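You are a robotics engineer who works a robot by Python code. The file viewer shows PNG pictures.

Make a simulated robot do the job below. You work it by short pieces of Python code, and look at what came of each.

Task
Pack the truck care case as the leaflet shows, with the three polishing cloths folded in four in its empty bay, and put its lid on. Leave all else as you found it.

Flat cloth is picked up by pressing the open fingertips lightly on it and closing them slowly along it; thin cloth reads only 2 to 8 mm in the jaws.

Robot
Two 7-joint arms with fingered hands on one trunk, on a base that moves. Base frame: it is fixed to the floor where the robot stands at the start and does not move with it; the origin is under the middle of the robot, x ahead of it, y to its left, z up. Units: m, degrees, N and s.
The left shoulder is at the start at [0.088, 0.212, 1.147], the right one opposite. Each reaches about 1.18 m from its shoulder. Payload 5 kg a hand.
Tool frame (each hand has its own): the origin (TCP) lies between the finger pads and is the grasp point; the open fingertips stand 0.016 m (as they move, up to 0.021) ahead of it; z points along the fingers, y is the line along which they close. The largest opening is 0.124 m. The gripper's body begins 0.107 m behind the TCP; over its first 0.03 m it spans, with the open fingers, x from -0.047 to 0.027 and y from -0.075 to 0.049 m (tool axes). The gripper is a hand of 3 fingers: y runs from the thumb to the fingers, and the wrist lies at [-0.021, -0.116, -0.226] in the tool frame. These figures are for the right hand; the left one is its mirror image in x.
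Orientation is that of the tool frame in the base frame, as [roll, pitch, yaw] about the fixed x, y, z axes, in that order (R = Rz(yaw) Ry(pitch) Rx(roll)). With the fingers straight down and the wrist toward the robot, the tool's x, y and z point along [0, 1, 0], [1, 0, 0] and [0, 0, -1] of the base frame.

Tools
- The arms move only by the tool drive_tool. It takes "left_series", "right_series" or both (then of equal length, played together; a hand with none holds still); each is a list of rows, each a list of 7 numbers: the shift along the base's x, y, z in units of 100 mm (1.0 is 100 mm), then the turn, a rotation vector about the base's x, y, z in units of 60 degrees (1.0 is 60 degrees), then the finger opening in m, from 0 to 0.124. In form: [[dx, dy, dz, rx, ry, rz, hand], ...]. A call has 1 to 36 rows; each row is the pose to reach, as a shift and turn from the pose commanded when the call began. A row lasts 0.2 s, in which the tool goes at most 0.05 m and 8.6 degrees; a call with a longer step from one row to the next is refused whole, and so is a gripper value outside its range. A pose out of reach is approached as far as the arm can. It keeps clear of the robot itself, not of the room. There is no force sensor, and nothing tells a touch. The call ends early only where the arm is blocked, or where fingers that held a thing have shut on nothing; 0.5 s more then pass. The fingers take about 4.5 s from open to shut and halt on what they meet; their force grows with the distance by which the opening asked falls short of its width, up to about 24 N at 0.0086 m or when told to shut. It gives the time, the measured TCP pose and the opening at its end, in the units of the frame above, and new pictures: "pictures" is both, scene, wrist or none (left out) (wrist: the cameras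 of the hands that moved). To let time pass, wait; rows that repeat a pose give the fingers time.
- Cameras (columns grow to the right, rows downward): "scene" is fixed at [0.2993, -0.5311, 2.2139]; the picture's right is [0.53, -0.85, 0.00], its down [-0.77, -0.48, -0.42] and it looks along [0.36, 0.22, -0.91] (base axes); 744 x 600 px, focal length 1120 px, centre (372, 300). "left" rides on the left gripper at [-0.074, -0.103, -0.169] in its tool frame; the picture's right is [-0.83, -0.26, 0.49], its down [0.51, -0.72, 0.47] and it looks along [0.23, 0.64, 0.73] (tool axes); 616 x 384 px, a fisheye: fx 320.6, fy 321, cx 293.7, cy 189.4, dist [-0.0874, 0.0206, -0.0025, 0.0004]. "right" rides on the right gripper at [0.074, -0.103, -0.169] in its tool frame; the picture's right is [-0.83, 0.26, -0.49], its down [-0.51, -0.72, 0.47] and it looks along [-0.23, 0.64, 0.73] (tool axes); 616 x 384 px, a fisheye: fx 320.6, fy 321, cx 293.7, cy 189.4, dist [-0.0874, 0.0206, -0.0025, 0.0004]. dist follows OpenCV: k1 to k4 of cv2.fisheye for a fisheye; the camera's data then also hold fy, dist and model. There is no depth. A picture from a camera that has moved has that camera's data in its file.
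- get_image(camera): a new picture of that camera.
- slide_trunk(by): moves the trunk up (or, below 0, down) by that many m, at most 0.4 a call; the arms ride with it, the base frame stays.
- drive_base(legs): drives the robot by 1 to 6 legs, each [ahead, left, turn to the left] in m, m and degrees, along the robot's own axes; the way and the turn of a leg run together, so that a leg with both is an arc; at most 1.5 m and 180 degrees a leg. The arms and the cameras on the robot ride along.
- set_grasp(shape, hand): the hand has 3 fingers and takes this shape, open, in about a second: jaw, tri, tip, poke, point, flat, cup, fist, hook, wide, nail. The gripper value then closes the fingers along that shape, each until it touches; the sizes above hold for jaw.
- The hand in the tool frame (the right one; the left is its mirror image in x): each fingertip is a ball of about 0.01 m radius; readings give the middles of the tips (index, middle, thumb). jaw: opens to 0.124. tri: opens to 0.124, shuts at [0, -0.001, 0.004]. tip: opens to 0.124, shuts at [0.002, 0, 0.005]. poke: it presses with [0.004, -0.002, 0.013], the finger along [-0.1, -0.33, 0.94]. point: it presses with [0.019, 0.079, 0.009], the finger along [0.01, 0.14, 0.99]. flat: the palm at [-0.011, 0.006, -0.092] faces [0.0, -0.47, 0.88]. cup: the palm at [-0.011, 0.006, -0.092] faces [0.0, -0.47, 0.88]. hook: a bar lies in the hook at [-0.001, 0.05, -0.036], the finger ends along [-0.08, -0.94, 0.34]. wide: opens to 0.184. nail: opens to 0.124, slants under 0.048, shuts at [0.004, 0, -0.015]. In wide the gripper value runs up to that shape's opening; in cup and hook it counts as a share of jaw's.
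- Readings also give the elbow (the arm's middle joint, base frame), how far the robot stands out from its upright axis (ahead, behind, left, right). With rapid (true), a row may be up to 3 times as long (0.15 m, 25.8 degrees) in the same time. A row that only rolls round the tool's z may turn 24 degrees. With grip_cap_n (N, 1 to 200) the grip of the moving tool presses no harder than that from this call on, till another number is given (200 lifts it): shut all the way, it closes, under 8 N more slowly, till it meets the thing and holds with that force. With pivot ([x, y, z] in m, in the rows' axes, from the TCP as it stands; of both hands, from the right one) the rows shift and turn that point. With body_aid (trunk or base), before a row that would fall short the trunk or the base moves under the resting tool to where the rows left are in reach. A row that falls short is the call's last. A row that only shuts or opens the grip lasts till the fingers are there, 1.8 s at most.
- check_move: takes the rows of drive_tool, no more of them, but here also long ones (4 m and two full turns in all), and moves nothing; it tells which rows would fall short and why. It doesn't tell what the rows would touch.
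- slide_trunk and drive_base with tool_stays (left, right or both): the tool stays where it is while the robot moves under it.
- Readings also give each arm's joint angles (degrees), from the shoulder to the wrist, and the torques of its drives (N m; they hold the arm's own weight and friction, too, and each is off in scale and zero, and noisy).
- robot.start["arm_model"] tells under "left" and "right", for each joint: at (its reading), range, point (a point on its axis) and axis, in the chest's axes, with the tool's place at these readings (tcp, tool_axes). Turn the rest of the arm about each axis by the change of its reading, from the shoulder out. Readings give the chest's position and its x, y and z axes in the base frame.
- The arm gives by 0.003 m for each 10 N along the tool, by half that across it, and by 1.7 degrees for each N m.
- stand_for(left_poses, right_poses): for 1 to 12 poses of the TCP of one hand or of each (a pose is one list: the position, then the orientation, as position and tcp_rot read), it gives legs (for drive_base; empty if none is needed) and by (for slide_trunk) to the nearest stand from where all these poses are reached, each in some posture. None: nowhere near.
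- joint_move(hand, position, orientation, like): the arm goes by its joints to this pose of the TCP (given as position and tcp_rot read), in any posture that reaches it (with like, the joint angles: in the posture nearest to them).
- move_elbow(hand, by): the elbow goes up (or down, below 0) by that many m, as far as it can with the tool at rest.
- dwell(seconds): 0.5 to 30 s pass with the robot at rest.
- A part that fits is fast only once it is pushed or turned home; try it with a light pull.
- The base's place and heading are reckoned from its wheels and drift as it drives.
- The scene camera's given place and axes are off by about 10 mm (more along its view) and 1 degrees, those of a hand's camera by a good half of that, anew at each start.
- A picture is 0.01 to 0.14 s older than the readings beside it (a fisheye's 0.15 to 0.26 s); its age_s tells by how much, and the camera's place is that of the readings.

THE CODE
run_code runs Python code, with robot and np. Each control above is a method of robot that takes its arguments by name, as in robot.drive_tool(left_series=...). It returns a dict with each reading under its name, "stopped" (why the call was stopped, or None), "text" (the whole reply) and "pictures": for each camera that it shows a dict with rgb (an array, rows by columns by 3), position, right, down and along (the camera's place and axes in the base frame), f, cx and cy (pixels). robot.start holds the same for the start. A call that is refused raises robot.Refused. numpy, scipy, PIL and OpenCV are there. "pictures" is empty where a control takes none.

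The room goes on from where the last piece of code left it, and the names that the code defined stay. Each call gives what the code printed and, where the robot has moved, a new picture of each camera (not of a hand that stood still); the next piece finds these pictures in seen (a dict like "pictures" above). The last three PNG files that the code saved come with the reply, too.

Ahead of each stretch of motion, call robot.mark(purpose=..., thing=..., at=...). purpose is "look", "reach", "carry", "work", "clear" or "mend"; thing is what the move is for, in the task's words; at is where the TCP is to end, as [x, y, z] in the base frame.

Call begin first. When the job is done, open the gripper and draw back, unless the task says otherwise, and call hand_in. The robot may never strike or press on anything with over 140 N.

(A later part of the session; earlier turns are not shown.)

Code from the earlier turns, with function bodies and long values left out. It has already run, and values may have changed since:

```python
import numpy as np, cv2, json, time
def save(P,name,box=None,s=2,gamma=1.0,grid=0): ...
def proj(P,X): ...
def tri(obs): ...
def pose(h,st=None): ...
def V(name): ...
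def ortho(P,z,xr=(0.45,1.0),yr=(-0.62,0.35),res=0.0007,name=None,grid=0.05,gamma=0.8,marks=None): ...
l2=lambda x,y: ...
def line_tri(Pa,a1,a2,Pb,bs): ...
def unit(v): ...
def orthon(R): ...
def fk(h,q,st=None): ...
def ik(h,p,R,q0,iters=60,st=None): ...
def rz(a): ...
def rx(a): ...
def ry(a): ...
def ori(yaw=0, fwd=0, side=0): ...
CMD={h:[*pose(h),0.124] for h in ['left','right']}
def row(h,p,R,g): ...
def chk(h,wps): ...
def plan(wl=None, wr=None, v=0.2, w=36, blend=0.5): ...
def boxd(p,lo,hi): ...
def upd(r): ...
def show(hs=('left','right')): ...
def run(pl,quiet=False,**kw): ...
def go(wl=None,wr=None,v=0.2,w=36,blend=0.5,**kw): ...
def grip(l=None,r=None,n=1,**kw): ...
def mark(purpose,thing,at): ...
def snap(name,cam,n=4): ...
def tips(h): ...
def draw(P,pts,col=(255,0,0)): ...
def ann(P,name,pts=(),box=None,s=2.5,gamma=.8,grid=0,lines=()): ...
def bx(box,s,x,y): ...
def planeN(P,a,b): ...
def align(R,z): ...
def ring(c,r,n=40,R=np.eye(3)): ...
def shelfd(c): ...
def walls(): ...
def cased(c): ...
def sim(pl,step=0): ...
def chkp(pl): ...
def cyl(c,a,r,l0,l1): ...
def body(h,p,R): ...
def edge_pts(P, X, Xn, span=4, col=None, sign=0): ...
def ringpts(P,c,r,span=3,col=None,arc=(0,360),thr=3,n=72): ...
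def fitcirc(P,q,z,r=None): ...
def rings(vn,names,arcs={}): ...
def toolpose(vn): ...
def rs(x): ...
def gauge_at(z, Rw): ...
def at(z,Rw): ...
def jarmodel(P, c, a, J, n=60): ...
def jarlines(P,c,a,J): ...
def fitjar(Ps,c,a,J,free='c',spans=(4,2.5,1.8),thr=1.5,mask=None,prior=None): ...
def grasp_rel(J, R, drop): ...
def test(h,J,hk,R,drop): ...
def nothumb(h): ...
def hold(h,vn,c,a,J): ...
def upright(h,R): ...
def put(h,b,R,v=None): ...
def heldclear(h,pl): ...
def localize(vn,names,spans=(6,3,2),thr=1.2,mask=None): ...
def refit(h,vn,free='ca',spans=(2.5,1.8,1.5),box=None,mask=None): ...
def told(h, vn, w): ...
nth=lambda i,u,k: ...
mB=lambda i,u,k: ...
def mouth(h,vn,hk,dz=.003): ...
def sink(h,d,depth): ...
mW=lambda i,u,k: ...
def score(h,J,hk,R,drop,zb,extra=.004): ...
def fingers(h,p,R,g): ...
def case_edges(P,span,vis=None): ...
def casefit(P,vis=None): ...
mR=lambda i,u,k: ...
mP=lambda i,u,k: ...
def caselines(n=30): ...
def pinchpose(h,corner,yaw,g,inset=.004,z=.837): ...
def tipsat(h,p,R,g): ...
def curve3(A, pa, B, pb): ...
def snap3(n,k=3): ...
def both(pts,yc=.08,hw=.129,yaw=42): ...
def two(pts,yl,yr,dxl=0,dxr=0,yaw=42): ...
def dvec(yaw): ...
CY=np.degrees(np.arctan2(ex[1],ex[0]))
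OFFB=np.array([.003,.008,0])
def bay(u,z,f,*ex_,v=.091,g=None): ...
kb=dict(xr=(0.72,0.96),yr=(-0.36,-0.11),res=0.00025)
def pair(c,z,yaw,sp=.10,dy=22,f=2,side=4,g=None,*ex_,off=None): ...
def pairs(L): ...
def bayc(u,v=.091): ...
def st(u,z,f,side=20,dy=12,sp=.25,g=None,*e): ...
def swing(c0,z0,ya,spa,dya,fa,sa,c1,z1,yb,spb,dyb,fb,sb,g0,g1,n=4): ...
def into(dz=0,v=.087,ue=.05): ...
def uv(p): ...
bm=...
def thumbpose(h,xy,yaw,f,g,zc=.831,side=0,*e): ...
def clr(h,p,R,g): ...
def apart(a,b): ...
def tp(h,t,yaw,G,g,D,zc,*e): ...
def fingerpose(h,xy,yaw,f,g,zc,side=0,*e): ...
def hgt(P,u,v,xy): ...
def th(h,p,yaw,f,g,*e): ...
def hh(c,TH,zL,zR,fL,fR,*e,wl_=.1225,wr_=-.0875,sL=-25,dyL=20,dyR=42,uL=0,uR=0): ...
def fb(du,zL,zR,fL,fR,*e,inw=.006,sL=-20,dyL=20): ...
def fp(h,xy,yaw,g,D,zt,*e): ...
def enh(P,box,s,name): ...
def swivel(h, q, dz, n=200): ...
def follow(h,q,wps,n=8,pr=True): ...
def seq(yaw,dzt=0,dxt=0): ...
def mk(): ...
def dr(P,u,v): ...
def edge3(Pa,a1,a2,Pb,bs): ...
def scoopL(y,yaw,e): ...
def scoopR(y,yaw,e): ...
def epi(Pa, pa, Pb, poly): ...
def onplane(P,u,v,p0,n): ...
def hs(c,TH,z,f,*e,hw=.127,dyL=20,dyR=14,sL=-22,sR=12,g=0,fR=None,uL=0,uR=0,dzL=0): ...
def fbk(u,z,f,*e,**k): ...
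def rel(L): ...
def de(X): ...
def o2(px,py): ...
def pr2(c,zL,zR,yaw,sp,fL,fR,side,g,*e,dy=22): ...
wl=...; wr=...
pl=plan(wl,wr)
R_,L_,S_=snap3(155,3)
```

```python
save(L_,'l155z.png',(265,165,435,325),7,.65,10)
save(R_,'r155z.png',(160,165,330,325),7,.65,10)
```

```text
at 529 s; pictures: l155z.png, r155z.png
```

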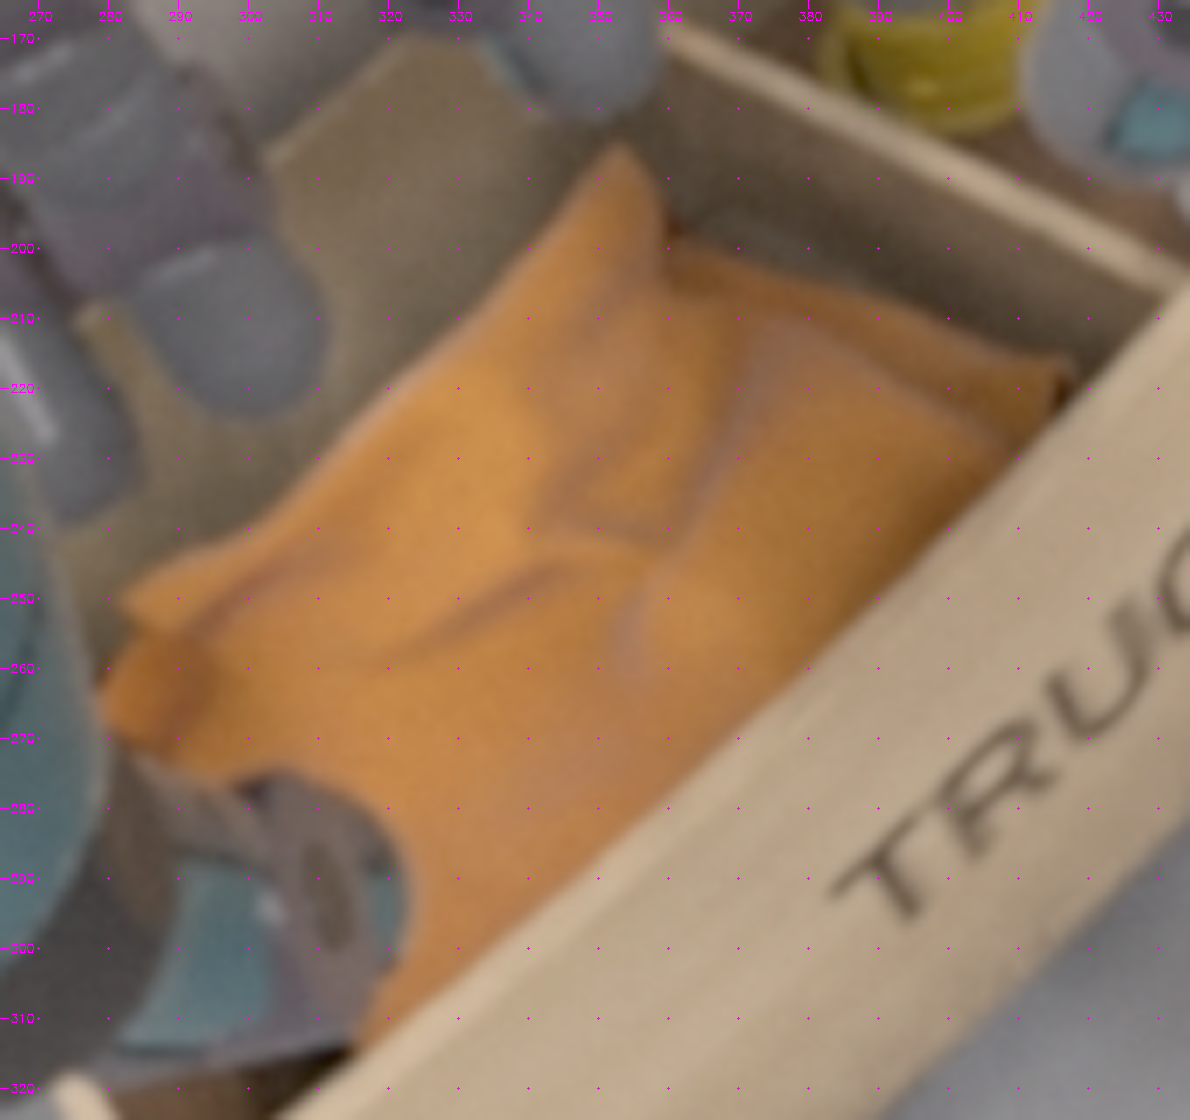

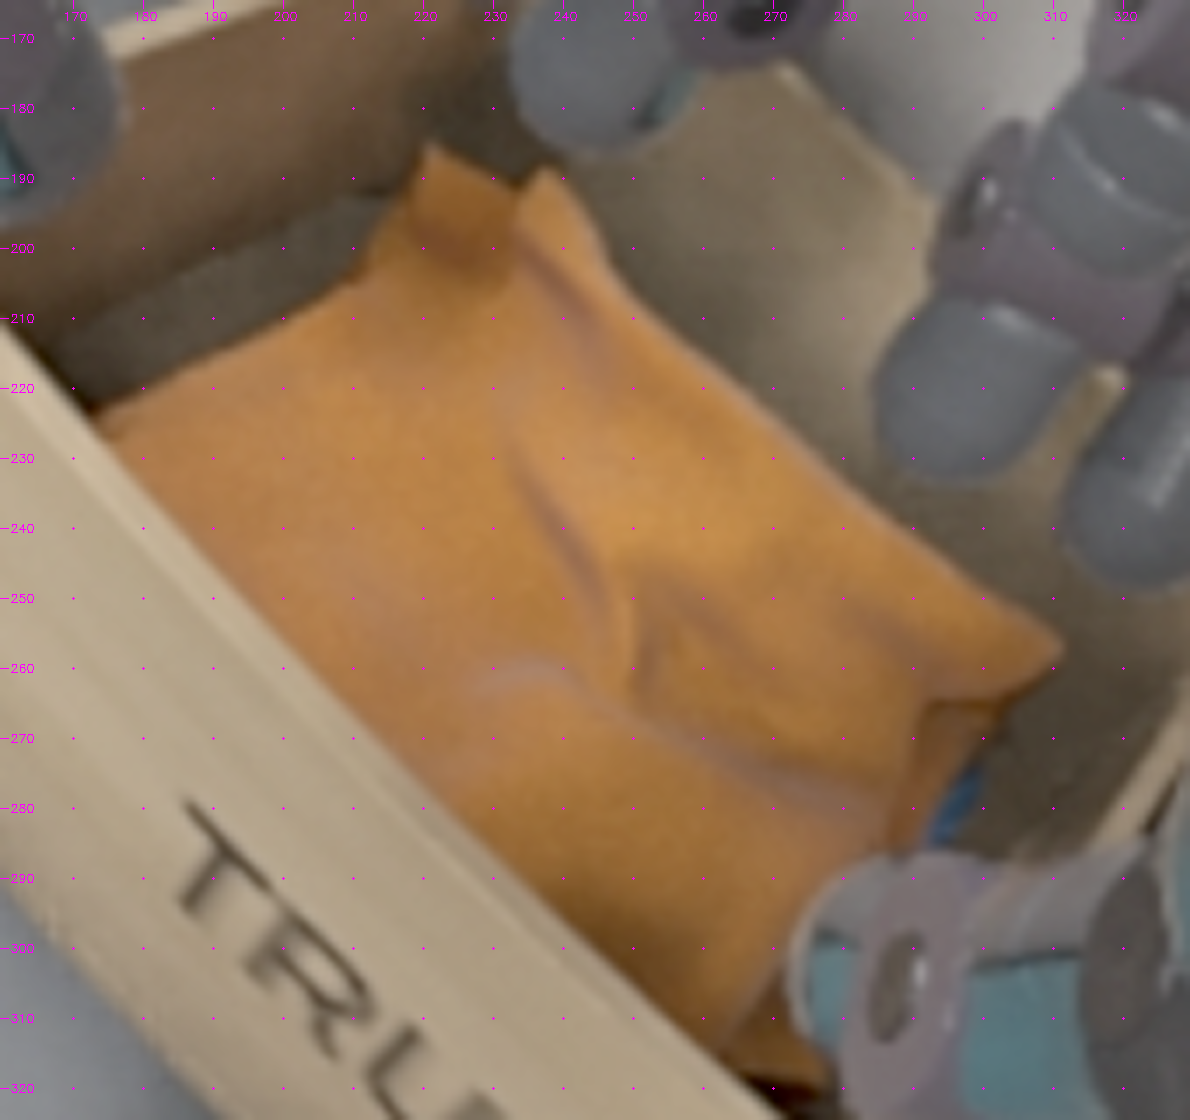

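```python
R147,L147=V('r147'),V('l147')
print('FR top',tri([(S_,297.5,205.3),(R147,497.5,118)]))
print('FL top',tri([(S_,20,47.5),(L147,126,63)]))
print('handle front-right bottom',tri([(S_,238.5,81.5),(R147,429,41.5)]))
print('handle front-left bottom',tri([(S_,169.5,45),(R147,379.5,9),(L147,202,10.5)]))
print('handle front-right top',tri([(S_,235,68),(R147,436,30)]))
for n in ('l87','l85','r57','l57','r111','l111'):
    P=V(n); print(n,np.round(P['position'],3),np.round(proj(P,np.array([.865,.055,1.21]))),np.round(proj(P,np.array([.764,-.137,1.19]))),np.round(proj(P,np.array([.772,.25,1.19]))))
```

```text
FR top (array([ 0.7613, -0.1315,  1.1918]), [array([-0.3, -0.4]), array([0.1, 0.4])])
FL top (array([0.7715, 0.2582, 1.1938]), [array([-0.6, -0.7]), array([0.6, 0.1])])
handle front-right bottom (array([0.8593, 0.0112, 1.1965]), [array([0.2, 0.2]), array([-0.1, -0.2])])
handle front-left bottom (array([0.8618, 0.1095, 1.1969]), [array([-0.2, -0.9]), array([-0.3, -0.1]), array([0.8, 0.1])])
handle front-right top (array([0.8586, 0.0115, 1.2215]), [array([0.3, 0.2]), array([-0.1, -0.2])])
l87 [0.523 0.056 1.376] [410. 119.] [547. 242.] [222. 124.]
l85 [0.475 0.175 1.411] [244. 100.] [392. 125.] [112. 186.]
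r57 [ 0.412 -0.006  1.266] [383.  47.] [473. 179.] [244. -23.]
l57 [0.41  0.17  1.272] [233.  26.] [370. -33.] [141. 147.]
r111 [ 0.32  -0.004  1.252] [509. 109.] [555. 234.] [411.  17.]
l111 [0.349 0.265 1.302] [228.  -7.] [354. -11.] [129.  58.]
at 529 s; pictures: none, as the robot has not moved
```

```python
RL=CMD['left'][1].copy()
def inbay(u,v,z,g,*e):
    c=bayc(u,v); return (np.array([c[0],c[1],z])-np.array(OFFB)*np.array([1,.4,0]),RL,g)+e
print(uv(CMD['left'][0]),uv(CMD['right'][0]),uv(inbay(0,.147,.9,0)[0]))
wl=[inbay(-.045,.147,.94,.025,.12),inbay(.004,.147,.882,.013,.10),inbay(.056,.147,.878,.013,.05),inbay(.056,.147,.876,.013,.05,.3),inbay(.052,.147,.90,.013,.06),inbay(-.03,.147,.955,.013,.14),inbay(-.10,.16,.975,.013,.14)]
pr0=CMD['right'][0]
wr=[(np.array([.655,-.325,1.00]),ori(17,19),.04),(np.array([.615,-.34,1.05]),ori(13,17),.042),(np.array([.60,-.335,1.10]),ori(10,15),.045),(np.array([.60,-.33,1.12]),ori(9,15),.045),
    (np.array([.60,-.32,1.14]),ori(8,14),.045),(np.array([.60,-.30,1.18]),ori(6,13),.045),(np.array([.605,-.27,1.22]),ori(4,12),.045)]
pl=plan(wl,wr,blend=.3); sim(pl,3)
```

```text
[-0.103   0.135   0.9871] [-0.1019  0.0327  0.9871] [-0.0029  0.1437  0.9   ]
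left 0 [ 0.745 -0.186  0.982] [126.  11. -94.  83.  43. -53.  66.] elbow [0.41 0.32 1.17] wrist [ 0.584 -0.089  1.154] shelf 0.065 case 0.134 fing 0.056
left 3 [ 0.795 -0.181  0.938] [123.   9. -95.  74.  43. -47.  62.] elbow [0.42 0.3  1.15] wrist [ 0.634 -0.084  1.111] shelf 0.073 case 0.080 fing 0.027
left 6 [ 0.833 -0.182  0.894] [120.   5. -96.  64.  44. -41.  59.] elbow [0.42 0.27 1.12] wrist [ 0.673 -0.085  1.066] shelf 0.069 case 0.038 fing 0.018
left 9 [ 0.864 -0.184  0.88 ] [119.   2. -97.  55.  48. -37.  53.] elbow [0.41 0.24 1.11] wrist [ 0.704 -0.087  1.053] shelf 0.064 case 0.025 fing 0.014
left 12 [ 0.892 -0.185  0.878] [118.  -1. -97.  46.  54. -33.  46.] elbow [0.41 0.21 1.11] wrist [ 0.732 -0.088  1.05 ] shelf 0.058 case 0.023 fing 0.009
left 15 [ 0.893 -0.185  0.89 ] [119.  -1. -96.  46.  55. -34.  45.] elbow [0.41 0.21 1.12] wrist [ 0.732 -0.088  1.062] shelf 0.046 case 0.034 fing 0.010
left 18 [ 0.843 -0.183  0.932] [122.   5. -96.  62.  49. -41.  55.] elbow [0.42 0.27 1.15] wrist [ 0.683 -0.086  1.104] shelf 0.035 case 0.075 fing 0.033
left 21 [ 0.771 -0.172  0.966] [125.  11. -95.  79.  44. -50.  64.] elbow [0.41 0.32 1.17] wrist [ 0.611 -0.076  1.138] shelf 0.069 case 0.111 fing 0.042
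left 23 [ 0.74  -0.165  0.975] [126.  14. -95.  86.  43. -53.  67.] elbow [0.41 0.34 1.18] wrist [ 0.58  -0.068  1.147] shelf 0.073 case 0.127 fing 0.052
left 24 rows; clear shelf 0.031 case 0.022 fingers-case 0.006 table 0.102; ik err 0.0001; max dq 7 [126.  14. -95.  86.  43. -53.  67.]
right 0 [ 0.726 -0.293  0.988] [ 139.   64. -111.   98.   73.  -29.   28.] elbow [ 0.17 -0.58  1.21] wrist [ 0.558 -0.374  1.161] shelf 0.063 case 0.141 fing 0.067
right 3 [ 0.656 -0.324  1.003] [ 143.   73. -111.  108.   71.  -35.   30.] elbow [ 0.1  -0.61  1.2 ] wrist [ 0.488 -0.398  1.178] shelf 0.093 case 0.173 fing 0.103
right 6 [ 0.623 -0.337  1.04 ] [ 147.   77. -109.  112.   72.  -42.   31.] elbow [ 0.07 -0.62  1.2 ] wrist [ 0.456 -0.4    1.22 ] shelf 0.096 case 0.220 fing 0.150
right 9 [ 0.609 -0.338  1.07 ] [ 150.   77. -108.  113.   73.  -48.   33.] elbow [ 0.06 -0.62  1.21] wrist [ 0.443 -0.395  1.254] shelf 0.097 case 0.253 fing 0.183
right 12 [ 0.601 -0.335  1.098] [ 152.   76. -106.  114.   74.  -53.   34.] elbow [ 0.07 -0.62  1.21] wrist [ 0.437 -0.386  1.286] shelf 0.097 case 0.282 fing 0.211
right 15 [ 0.6   -0.324  1.132] [ 154.   74. -105.  113.   76.  -57.   36.] elbow [ 0.08 -0.61  1.23] wrist [ 0.436 -0.37   1.321] shelf 0.097 case 0.312 fing 0.241
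right 18 [ 0.6   -0.308  1.163] [ 156.   72. -104.  112.   77.  -61.   39.] elbow [ 0.09 -0.6   1.25] wrist [ 0.439 -0.349  1.356] shelf 0.097 case 0.341 fing 0.271
right 21 [ 0.603 -0.284  1.202] [ 159.   67. -102.  110.   79.  -66.   42.] elbow [ 0.12 -0.59  1.27] wrist [ 0.443 -0.319  1.397] shelf 0.103 case 0.376 fing 0.306
right 23 [ 0.605 -0.27   1.22 ] [ 160.   65. -102.  109.   79.  -68.   44.] elbow [ 0.13 -0.58  1.29] wrist [ 0.447 -0.302  1.416] shelf 0.108 case 0.393 fing 0.322
right 24 rows; clear shelf 0.063 case 0.141 fingers-case 0.067 table 0.214; ik err 0.0002; max dq 3 [ 160.   65. -102.  109.   79.  -68.   44.]
 hands apart: min 0.037 at row 0, end 0.118
at 529 s; pictures: none, as the robot has not moved
```

```python
wl=[inbay(-.045,.146,.94,.025,.12),inbay(.004,.146,.882,.013,.10),inbay(.055,.146,.877,.013,.05),inbay(.055,.146,.875,.013,.05,.3),inbay(.047,.146,.90,.013,.06),inbay(-.03,.147,.953,.013,.14),inbay(-.10,.16,.975,.013,.14)]
pl=plan(wl,wr,blend=.3); sim(pl,0)
mark('work','orange polishing cloth',wl[3][0])
r=run(pl)
R_,L_,S_=snap3(156,3)
save(L_,'l156z.png',(265,120,505,340),5,.65,10); save(R_,'r156.png',None,2)
ortho(S_,.855,name='b156.png',marks=bm,**kb)
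```

```text
left 24 rows; clear shelf 0.034 case 0.022 fingers-case 0.007 table 0.101; ik err 0.0001; max dq 6 [126.  14. -95.  86.  43. -53.  67.]
right 24 rows; clear shelf 0.063 case 0.141 fingers-case 0.067 table 0.214; ik err 0.0002; max dq 3 [ 160.   65. -102.  109.   79.  -68.   44.]
 hands apart: min 0.037 at row 0, end 0.118
t 533.9 chest [-0.0809, 0.05, 1.1642]
left pos [ 0.7399 -0.1645  0.9749] dev mm [ 0.2  0.5 -0.1] deg [-0.1 -0.2 -0.1] grip 0.0134 q [122.0, 14.0, -89.8, 86.0, 40.4, -55.3, 63.6] elbow [0.409, 0.3421, 1.1469] tau [42.98, 0.31, 24.17, -0.11, -1.15, 1.01, -0.32]
right pos [ 0.605  -0.27    1.2202] dev mm [0.  0.  0.2] deg [ 0.3  0.  -0.2] grip 0.0431 q [149.8, 65.4, -89.8, 109.2, 76.9, -72.3, 42.8] elbow [0.1409, -0.582, 1.2592] tau [32.64, -11.5, 21.44, -5.38, -0.93, 1.61, -0.27]
at 534 s; pictures: scene, right, left, l156z.png, r156.png, b156.png
```

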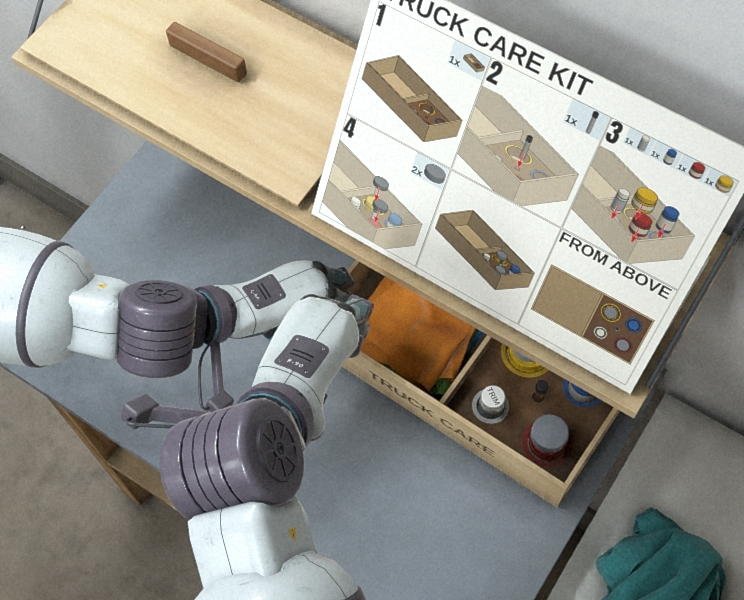

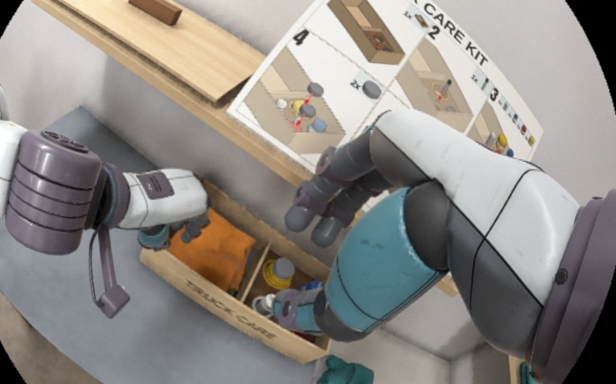

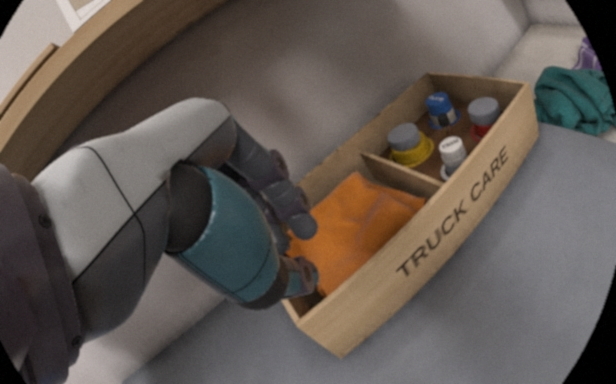

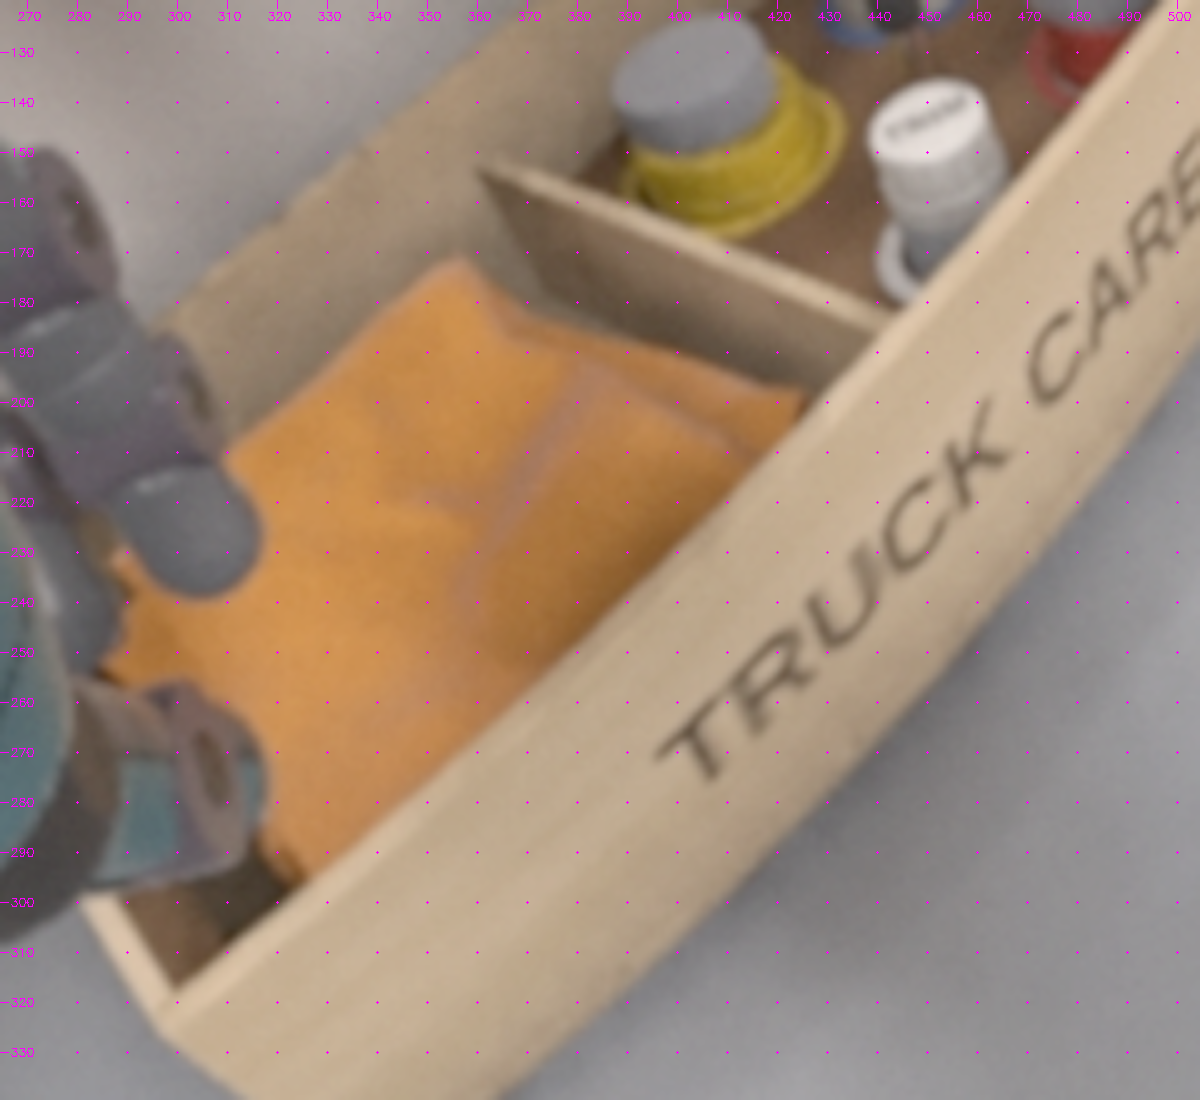

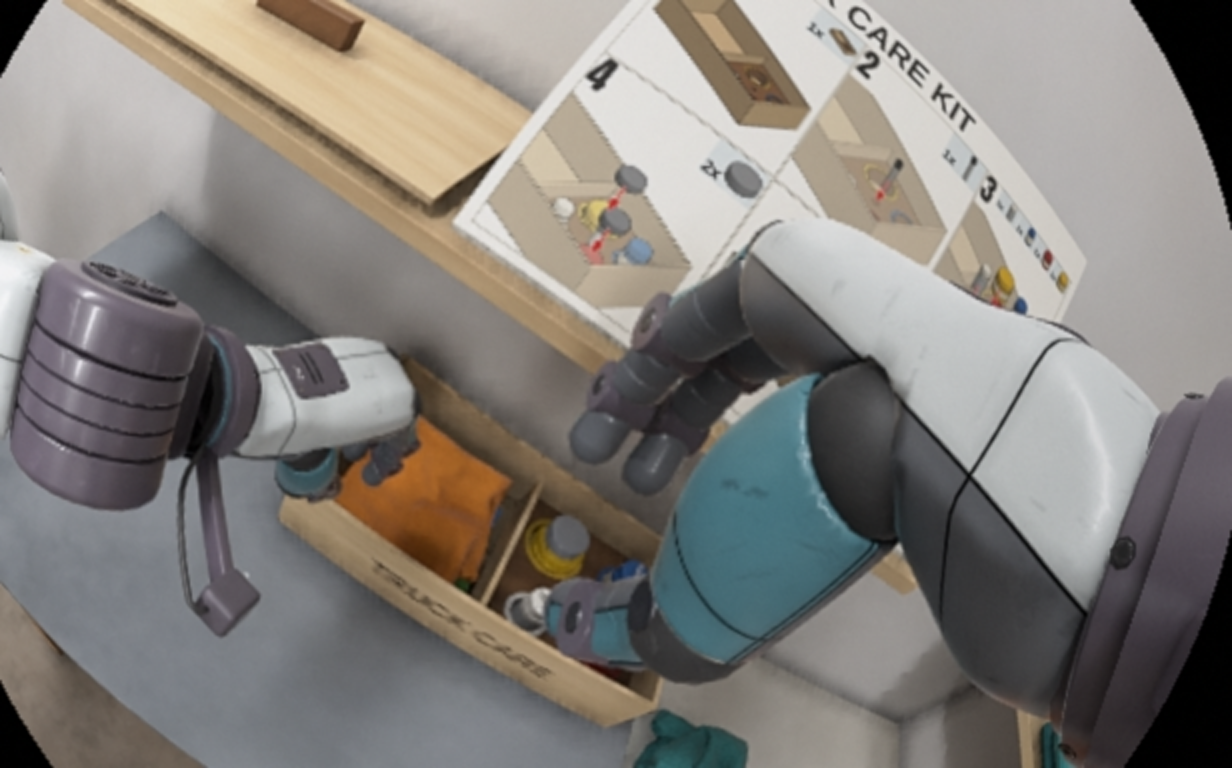

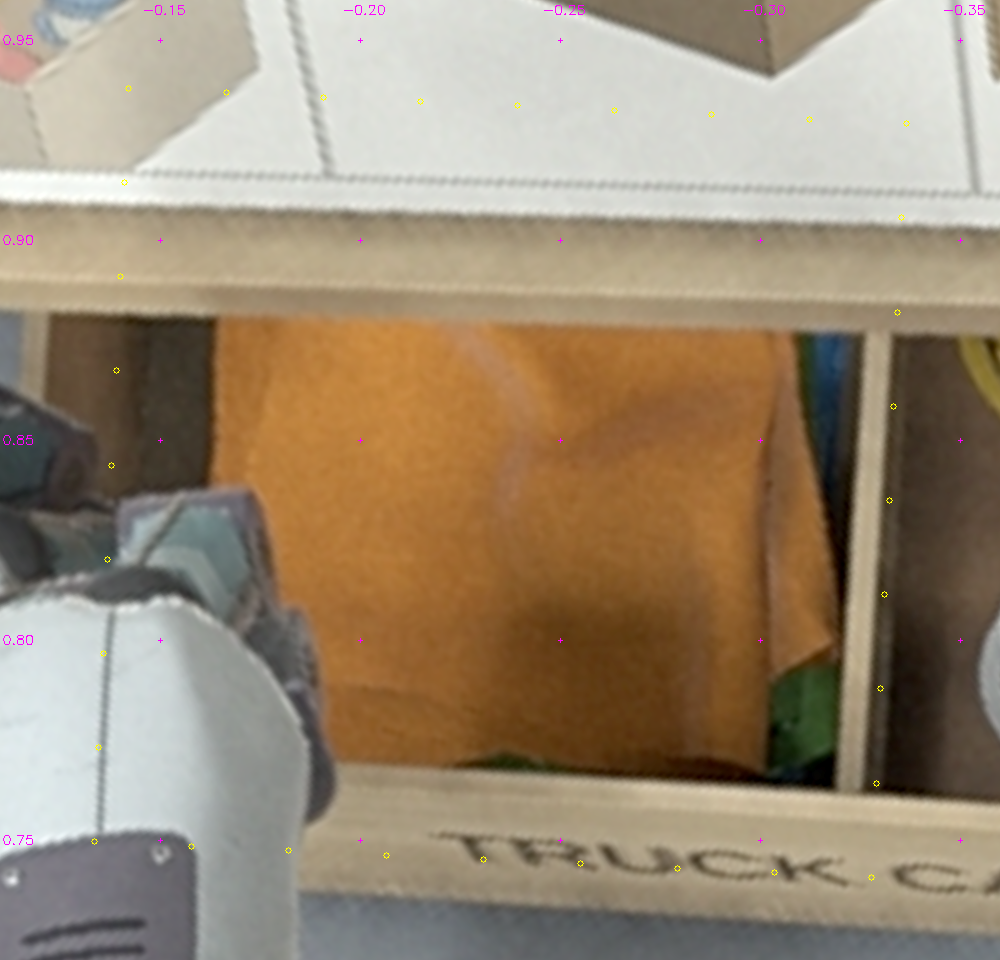

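```python
print([k for k in L_.keys()])
def camat(P,h,p,R):
    p0,R0=pose(h); T=R@R0.T; Q=dict(P)
    Q['position']=p+T@(np.array(P['position'])-p0)
    for k in ('right','down','along'): Q[k]=T@np.array(P[k])
    return Q
CC=[np.array(c) for c in [(0.7437,-0.1273,.905),(0.7257,-0.5158,.905),(0.9449,-0.1365,.905),(0.9268,-0.5249,.905)]]
for p,o in [((.68,.05,.89),(-40,35,-10)),((.70,.04,.90),(-30,35,0)),((.72,.04,.89),(-35,40,0)),((.74,.03,.89),(-40,42,0))]:
    Q=camat(L_,'left',np.array(p),ori(*o)); print(p,o,np.round(Q['position'],3),[np.round(proj(Q,c)).tolist() for c in CC])
```

```text
['position', 'right', 'down', 'along', 'f', 'cx', 'cy', 'fy', 'dist', 'model', 'age_s', 'rgb']
(0.68, 0.05, 0.89) (-40, 35, -10) [0.508 0.144 0.983] [[362.0, 143.0], [463.0, 72.0], [272.0, 161.0], [393.0, 91.0]]
(0.7, 0.04, 0.9) (-30, 35, 0) [0.503 0.073 0.985] [[404.0, 128.0], [519.0, 29.0], [323.0, 143.0], [450.0, 52.0]]
(0.72, 0.04, 0.89) (-35, 40, 0) [0.521 0.094 0.958] [[406.0, 128.0], [512.0, 42.0], [320.0, 158.0], [445.0, 71.0]]
(0.74, 0.03, 0.89) (-40, 42, 0) [0.545 0.102 0.951] [[405.0, 135.0], [503.0, 53.0], [311.0, 172.0], [435.0, 85.0]]
at 534 s; pictures: none, as the robot has not moved
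```

```python
wl=[(np.array([.715,-.08,.965]),ori(-30,28),.013),(np.array([.72,.0,.925]),ori(-35,36),.013),(np.array([.73,.04,.892]),ori(-38,40),.013),(np.array([.73,.04,.89]),ori(-38,40),.013)]
wr=[(np.array([.62,-.20,1.275]),ori(3,12),.045),(np.array([.66,-.06,1.30]),ori(1,11),.045),(np.array([.76,.04,1.295]),ori(-1,10),.045),(np.array([.838,.054,1.272]),ori(-1.5,10),.045,.14)]
pl=plan(wl,wr); sim(pl,2); print(chkp(pl))
```

```text
left 0 [ 0.737 -0.157  0.974] [122.  15. -90.  87.  40. -55.  64.] elbow [0.41 0.35 1.15] wrist [ 0.576 -0.058  1.144] shelf 0.075 case 0.126 fing 0.051
left 2 [ 0.722 -0.101  0.967] [119.  24. -90.  97.  33. -49.  66.] elbow [0.39 0.43 1.13] wrist [0.554 0.015 1.118] shelf 0.091 case 0.126 fing 0.056
left 4 [ 0.717 -0.048  0.949] [115.  32. -89. 102.  25. -42.  66.] elbow [0.36 0.49 1.1 ] wrist [0.545 0.085 1.082] shelf 0.114 case 0.136 fing 0.070
left 6 [ 0.72  -0.007  0.928] [111.  37. -88. 103.  18. -34.  67.] elbow [0.33 0.52 1.07] wrist [0.547 0.138 1.045] shelf 0.136 case 0.152 fing 0.097
left 8 [0.725 0.02  0.909] [107.  40. -86. 102.  14. -27.  68.] elbow [0.31 0.54 1.05] wrist [0.553 0.174 1.015] shelf 0.155 case 0.166 fing 0.119
left 10 [0.729 0.038 0.894] [104.  42. -84. 100.  10. -22.  68.] elbow [0.3  0.55 1.04] wrist [0.558 0.197 0.993] shelf 0.169 case 0.177 fing 0.136
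left 12 [0.73  0.04  0.891] [104.  42. -84. 100.  10. -21.  68.] elbow [0.3  0.55 1.03] wrist [0.559 0.201 0.989] shelf 0.173 case 0.178 fing 0.139
left 14 [0.73 0.04 0.89] [104.  42. -84. 100.  10. -21.  68.] elbow [0.3  0.55 1.03] wrist [0.559 0.201 0.988] shelf 0.173 case 0.178 fing 0.139
left 15 rows; clear shelf 0.075 case 0.125 fingers-case 0.051 table 0.088; ik err 0.0001; max dq 5 [104.  42. -84. 100.  10. -21.  68.]
right 0 [ 0.606 -0.264  1.225] [150.  65. -90. 109.  77. -73.  43.] elbow [ 0.15 -0.58  1.26] wrist [ 0.448 -0.296  1.421] shelf 0.109 case 0.397 fing 0.327
right 2 [ 0.617 -0.215  1.26 ] [152.  58. -89. 106.  77. -76.  47.] elbow [ 0.18 -0.55  1.29] wrist [ 0.458 -0.246  1.457] shelf 0.118 case 0.429 fing 0.359
right 4 [ 0.636 -0.144  1.285] [153.  49. -89. 102.  77. -79.  52.] elbow [ 0.23 -0.5   1.33] wrist [ 0.478 -0.172  1.483] shelf 0.123 case 0.449 fing 0.379
right 6 [ 0.661 -0.071  1.297] [153.  40. -89.  96.  76. -80.  57.] elbow [ 0.27 -0.44  1.35] wrist [ 0.505 -0.095  1.496] shelf 0.120 case 0.458 fing 0.389
right 8 [ 0.71  -0.01   1.298] [152.  31. -90.  86.  75. -79.  57.] elbow [ 0.31 -0.38  1.36] wrist [ 0.555 -0.032  1.498] shelf 0.107 case 0.464 fing 0.394
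right 10 [0.765 0.036 1.292] [150.  22. -91.  74.  74. -78.  55.] elbow [ 0.34 -0.31  1.36] wrist [0.611 0.017 1.494] shelf 0.091 case 0.471 fing 0.400
right 12 [0.817 0.05  1.278] [148.  16. -92.  63.  74. -74.  50.] elbow [ 0.36 -0.26  1.35] wrist [0.663 0.032 1.48 ] shelf 0.075 case 0.463 fing 0.395
right 14 [0.838 0.054 1.272] [147.  14. -92.  58.  74. -73.  48.] elbow [ 0.37 -0.24  1.35] wrist [0.684 0.037 1.474] shelf 0.069 case 0.459 fing 0.391
right 15 rows; clear shelf 0.069 case 0.397 fingers-case 0.327 table 0.459; ik err 0.0001; max dq 6 [147.  14. -92.  58.  74. -73.  48.]
 hands apart: min 0.126 at row 0, end 0.272
every row is in reach
left 
None
at 534 s; pictures: scene
```

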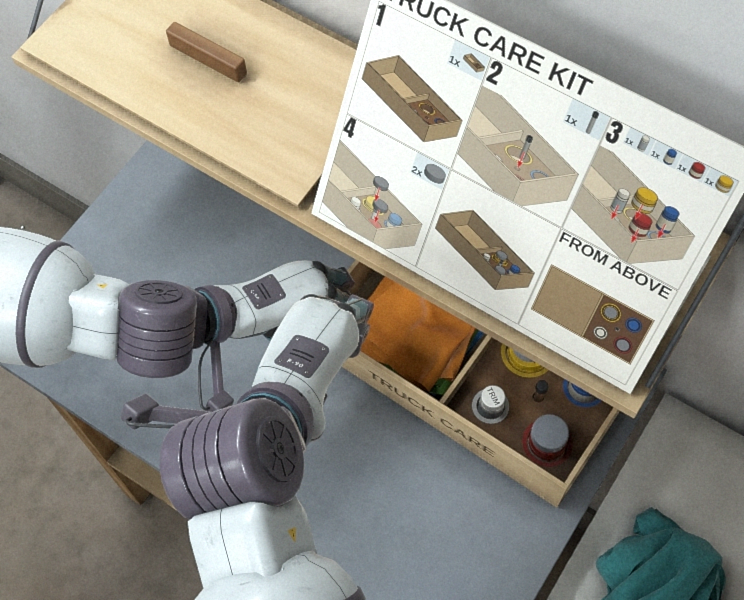

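```python
for f in (6,8,10,12,15):
    out=[]
    for z in (.928,.94,.95):
        p=np.array([.835,-.333,z]); R=ori(CY,f)
        out.append(clr('right',p,R,.016))
    print(f,out)
print(body('right',np.array([.835,-.333,.94]),ori(CY,10)))
```

```text
6 [(np.float64(0.09237716032293752), np.float64(0.03464919260216513), np.float64(0.9153566386303427)), (np.float64(0.10353335542244543), np.float64(0.04655408524771973), np.float64(0.9273566386303426)), (np.float64(0.11293843395074141), np.float64(0.05650056307119705), np.float64(0.9373566386303426))]
8 [(np.float64(0.08962815915356523), np.float64(0.03406589654822914), np.float64(0.9159841889230934)), (np.float64(0.10085952150911859), np.float64(0.0459685579481635), np.float64(0.9279841889230933)), (np.float64(0.11031982887420999), np.float64(0.055914008726558245), np.float64(0.9379841889230933))]
10 [(np.float64(0.08684424676933819), np.float64(0.03349046904392697), np.float64(0.9166148043441104)), (np.float64(0.09814736951919181), np.float64(0.04539085082563776), np.float64(0.9286148043441103)), (np.float64(0.10766018198883096), np.float64(0.05533525890817741), np.float64(0.9386148043441103))]
12 [(np.float64(0.0840262699276561), np.float64(0.03292361060907517), np.float64(0.9172477165856419)), (np.float64(0.0953977254267229), np.float64(0.044821666842936064), np.float64(0.9292477165856418)), (np.float64(0.10496031296125558), np.float64(0.0547650179752034), np.float64(0.9392477165856418))]
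15 [(np.float64(0.07973731192669936), np.float64(0.03209089472630708), np.float64(0.9181997041578489)), (np.float64(0.09120479708052151), np.float64(0.0439853828762414), np.float64(0.9301997041578488)), (np.float64(0.10083691902354205), np.float64(0.053927125287955374), np.float64(0.9401997041578488))]
(array([[ 0.681 , -0.3474,  1.142 ],
       [ 0.7208, -0.3488,  1.1048],
       [ 0.7608, -0.3446,  1.0692],
       [ 0.7958, -0.3412,  1.0449],
       [ 0.8398, -0.3362,  1.0272],
       [ 0.7072, -0.2531,  1.0915],
       [ 0.78  , -0.3305,  1.0217]]), array([0.057, 0.038, 0.034, 0.032, 0.03 , 0.022, 0.025]))
at 534 s; pictures: none, as the robot has not moved
```

```python
def shc(p,R):
    B,rad=body('right',p,R); return min(shelfd(b)-r_ for b,r_ in zip(B,rad))
for f in (6,8,10,12,15):
    print(f,[round(float(shc(np.array([.835,-.333,z]),ori(CY,f))),3) for z in (.925,.938,.945,.955)])
print(shelfd(np.array([.70,-.33,1.165])),shelfd(np.array([.80,-.33,1.10])))
save(V('r156'),'r156z.png',(0,110,210,330),5,.8,10)
```

```text
Traceback (most recent call last):
  File "code287", line 5, in <module>
    print(f,[round(float(shc(np.array([.835,-.333,z]),ori(CY,f))),3) for z in (.925,.938,.945,.955)])
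                         ~~~^^^^^^^^^^^^^^^^^^^^^^^^^^^^^^^^^^^^
  File "code287", line 3, in shc
    B,rad=body('right',p,R); return min(shelfd(b)-r_ for b,r_ in zip(B,rad))
                                    ~~~^^^^^^^^^^^^^^^^^^^^^^^^^^^^^^^^^^^^^
  File "code287", line 3, in <genexpr>
    B,rad=body('right',p,R); return min(shelfd(b)-r_ for b,r_ in zip(B,rad))
                                        ~~~~~~^^^
  File "code33", line 3, in shelfd
    d=np.stack([np.maximum(0,0.756+0.025*c[:,1]-c[:,0]),np.maximum(0,np.maximum(-.545-c[:,1],c[:,1]-.275)),np.maximum(0,np.maximum(1.163-c[:,2],c[:,2]-1.183))],1)
                                         ~^^^^^
IndexError: too many indices for array: array is 1-dimensional, but 2 were indexed
at 534 s; pictures: none, as the robot has not moved
```

```python
def shc(p,R):
    B,rad=body('right',p,R); return (shelfd(B)-rad).min()
for f in (6,8,10,12,15):
    print(f,[round(float(shc(np.array([.835,-.333,z]),ori(CY,f))),3) for z in (.925,.938,.945,.955)])
save(V('r156'),'r156z.png',(0,110,210,330),5,.8,10)
```

```text
6 [0.001, -0.004, -0.005, -0.005]
8 [0.01, 0.005, 0.003, 0.002]
10 [0.018, 0.013, 0.011, 0.01]
12 [0.027, 0.022, 0.019, 0.017]
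15 [0.04, 0.034, 0.032, 0.029]
at 534 s; pictures: r156z.png
```

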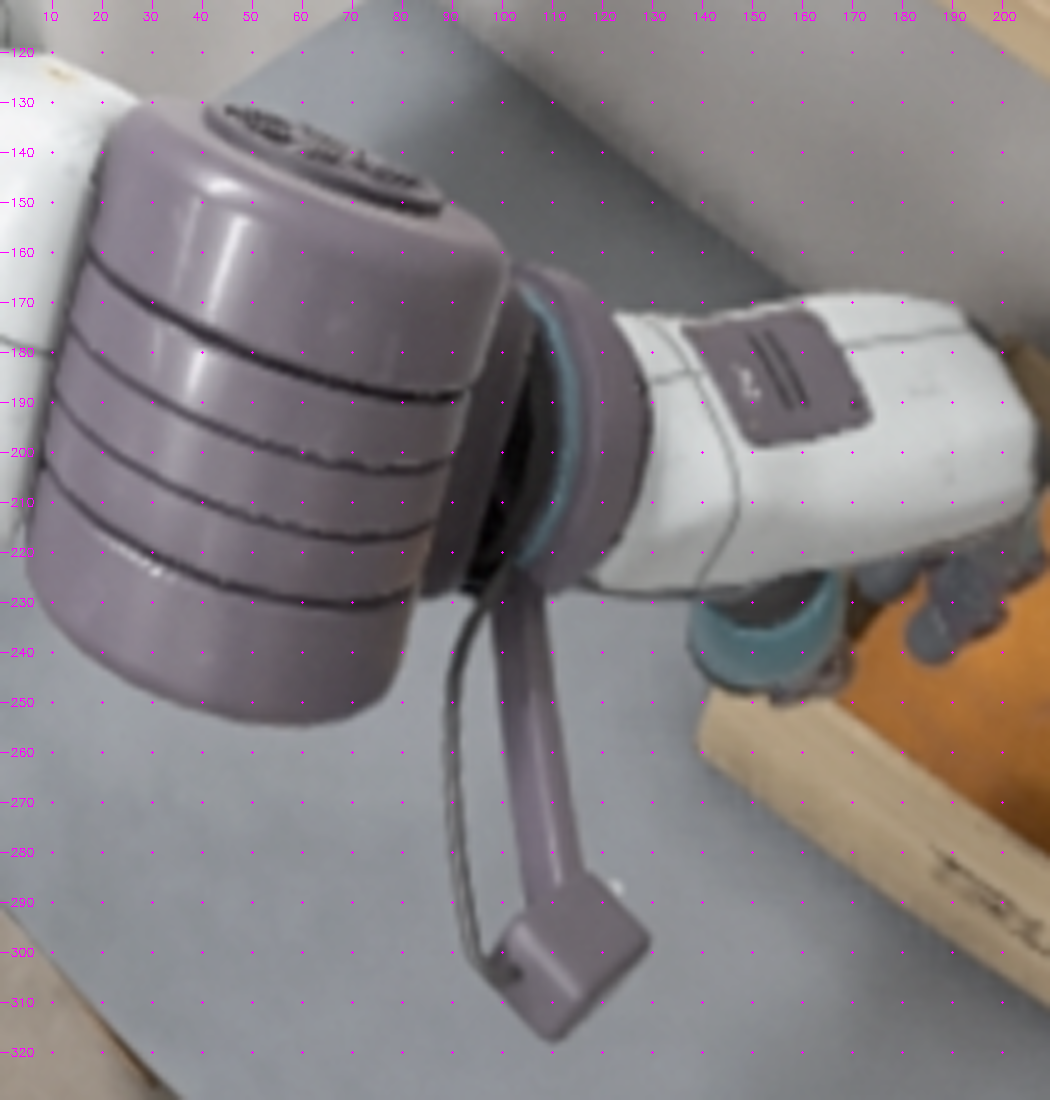

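```python
FL_=11.5
wr=[(np.array([.62,-.20,1.275]),ori(3,12),.045),(np.array([.66,-.06,1.30]),ori(1,12),.045),(np.array([.76,.04,1.295]),ori(-1,FL_),.045),(np.array([.845,.054,1.268]),ori(-1.5,FL_),.045,.14)]
pl=plan(wl,wr); sim(pl,0)
mark('reach','lid',wr[-1][0])
r=run(pl)
R_,L_,S_=snap3(157,4)
save(L_,'l157.png',None,2); save(R_,'r157.png',None,2)
ortho(S_,.855,name='b157.png',marks=bm,**kb)
```

```text
left 16 rows; clear shelf 0.075 case 0.125 fingers-case 0.051 table 0.088; ik err 0.0002; max dq 5 [104.  42. -84. 100.  10. -21.  68.]
right 16 rows; clear shelf 0.064 case 0.397 fingers-case 0.326 table 0.459; ik err 0.0001; max dq 6 [146.  14. -92.  59.  72. -72.  49.]
 hands apart: min 0.126 at row 0, end 0.270
t 537.6 chest [-0.0807, 0.0501, 1.1636]
left pos [0.7303 0.0405 0.89  ] dev mm [0.3 0.5 0. ] deg [-0.2  0.1  0.1] grip 0.0134 q [103.2, 42.0, -83.5, 100.0, 10.1, -21.5, 67.6] elbow [0.296, 0.555, 1.03] tau [37.57, 4.41, 23.6, 3.88, -0.8, 0.76, -0.23]
right pos [0.8456 0.0539 1.2679] dev mm [ 0.6 -0.1 -0.1] deg [-0.1  0.2 -0.1] grip 0.0433 q [145.0, 14.0, -89.0, 58.3, 69.8, -73.3, 48.2] elbow [0.3731, -0.2441, 1.3319] tau [54.76, 2.4, 17.45, -4.57, -1.0, 1.45, -0.25]
at 538 s; pictures: scene, right, left, l157.png, r157.png, b157.png
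```

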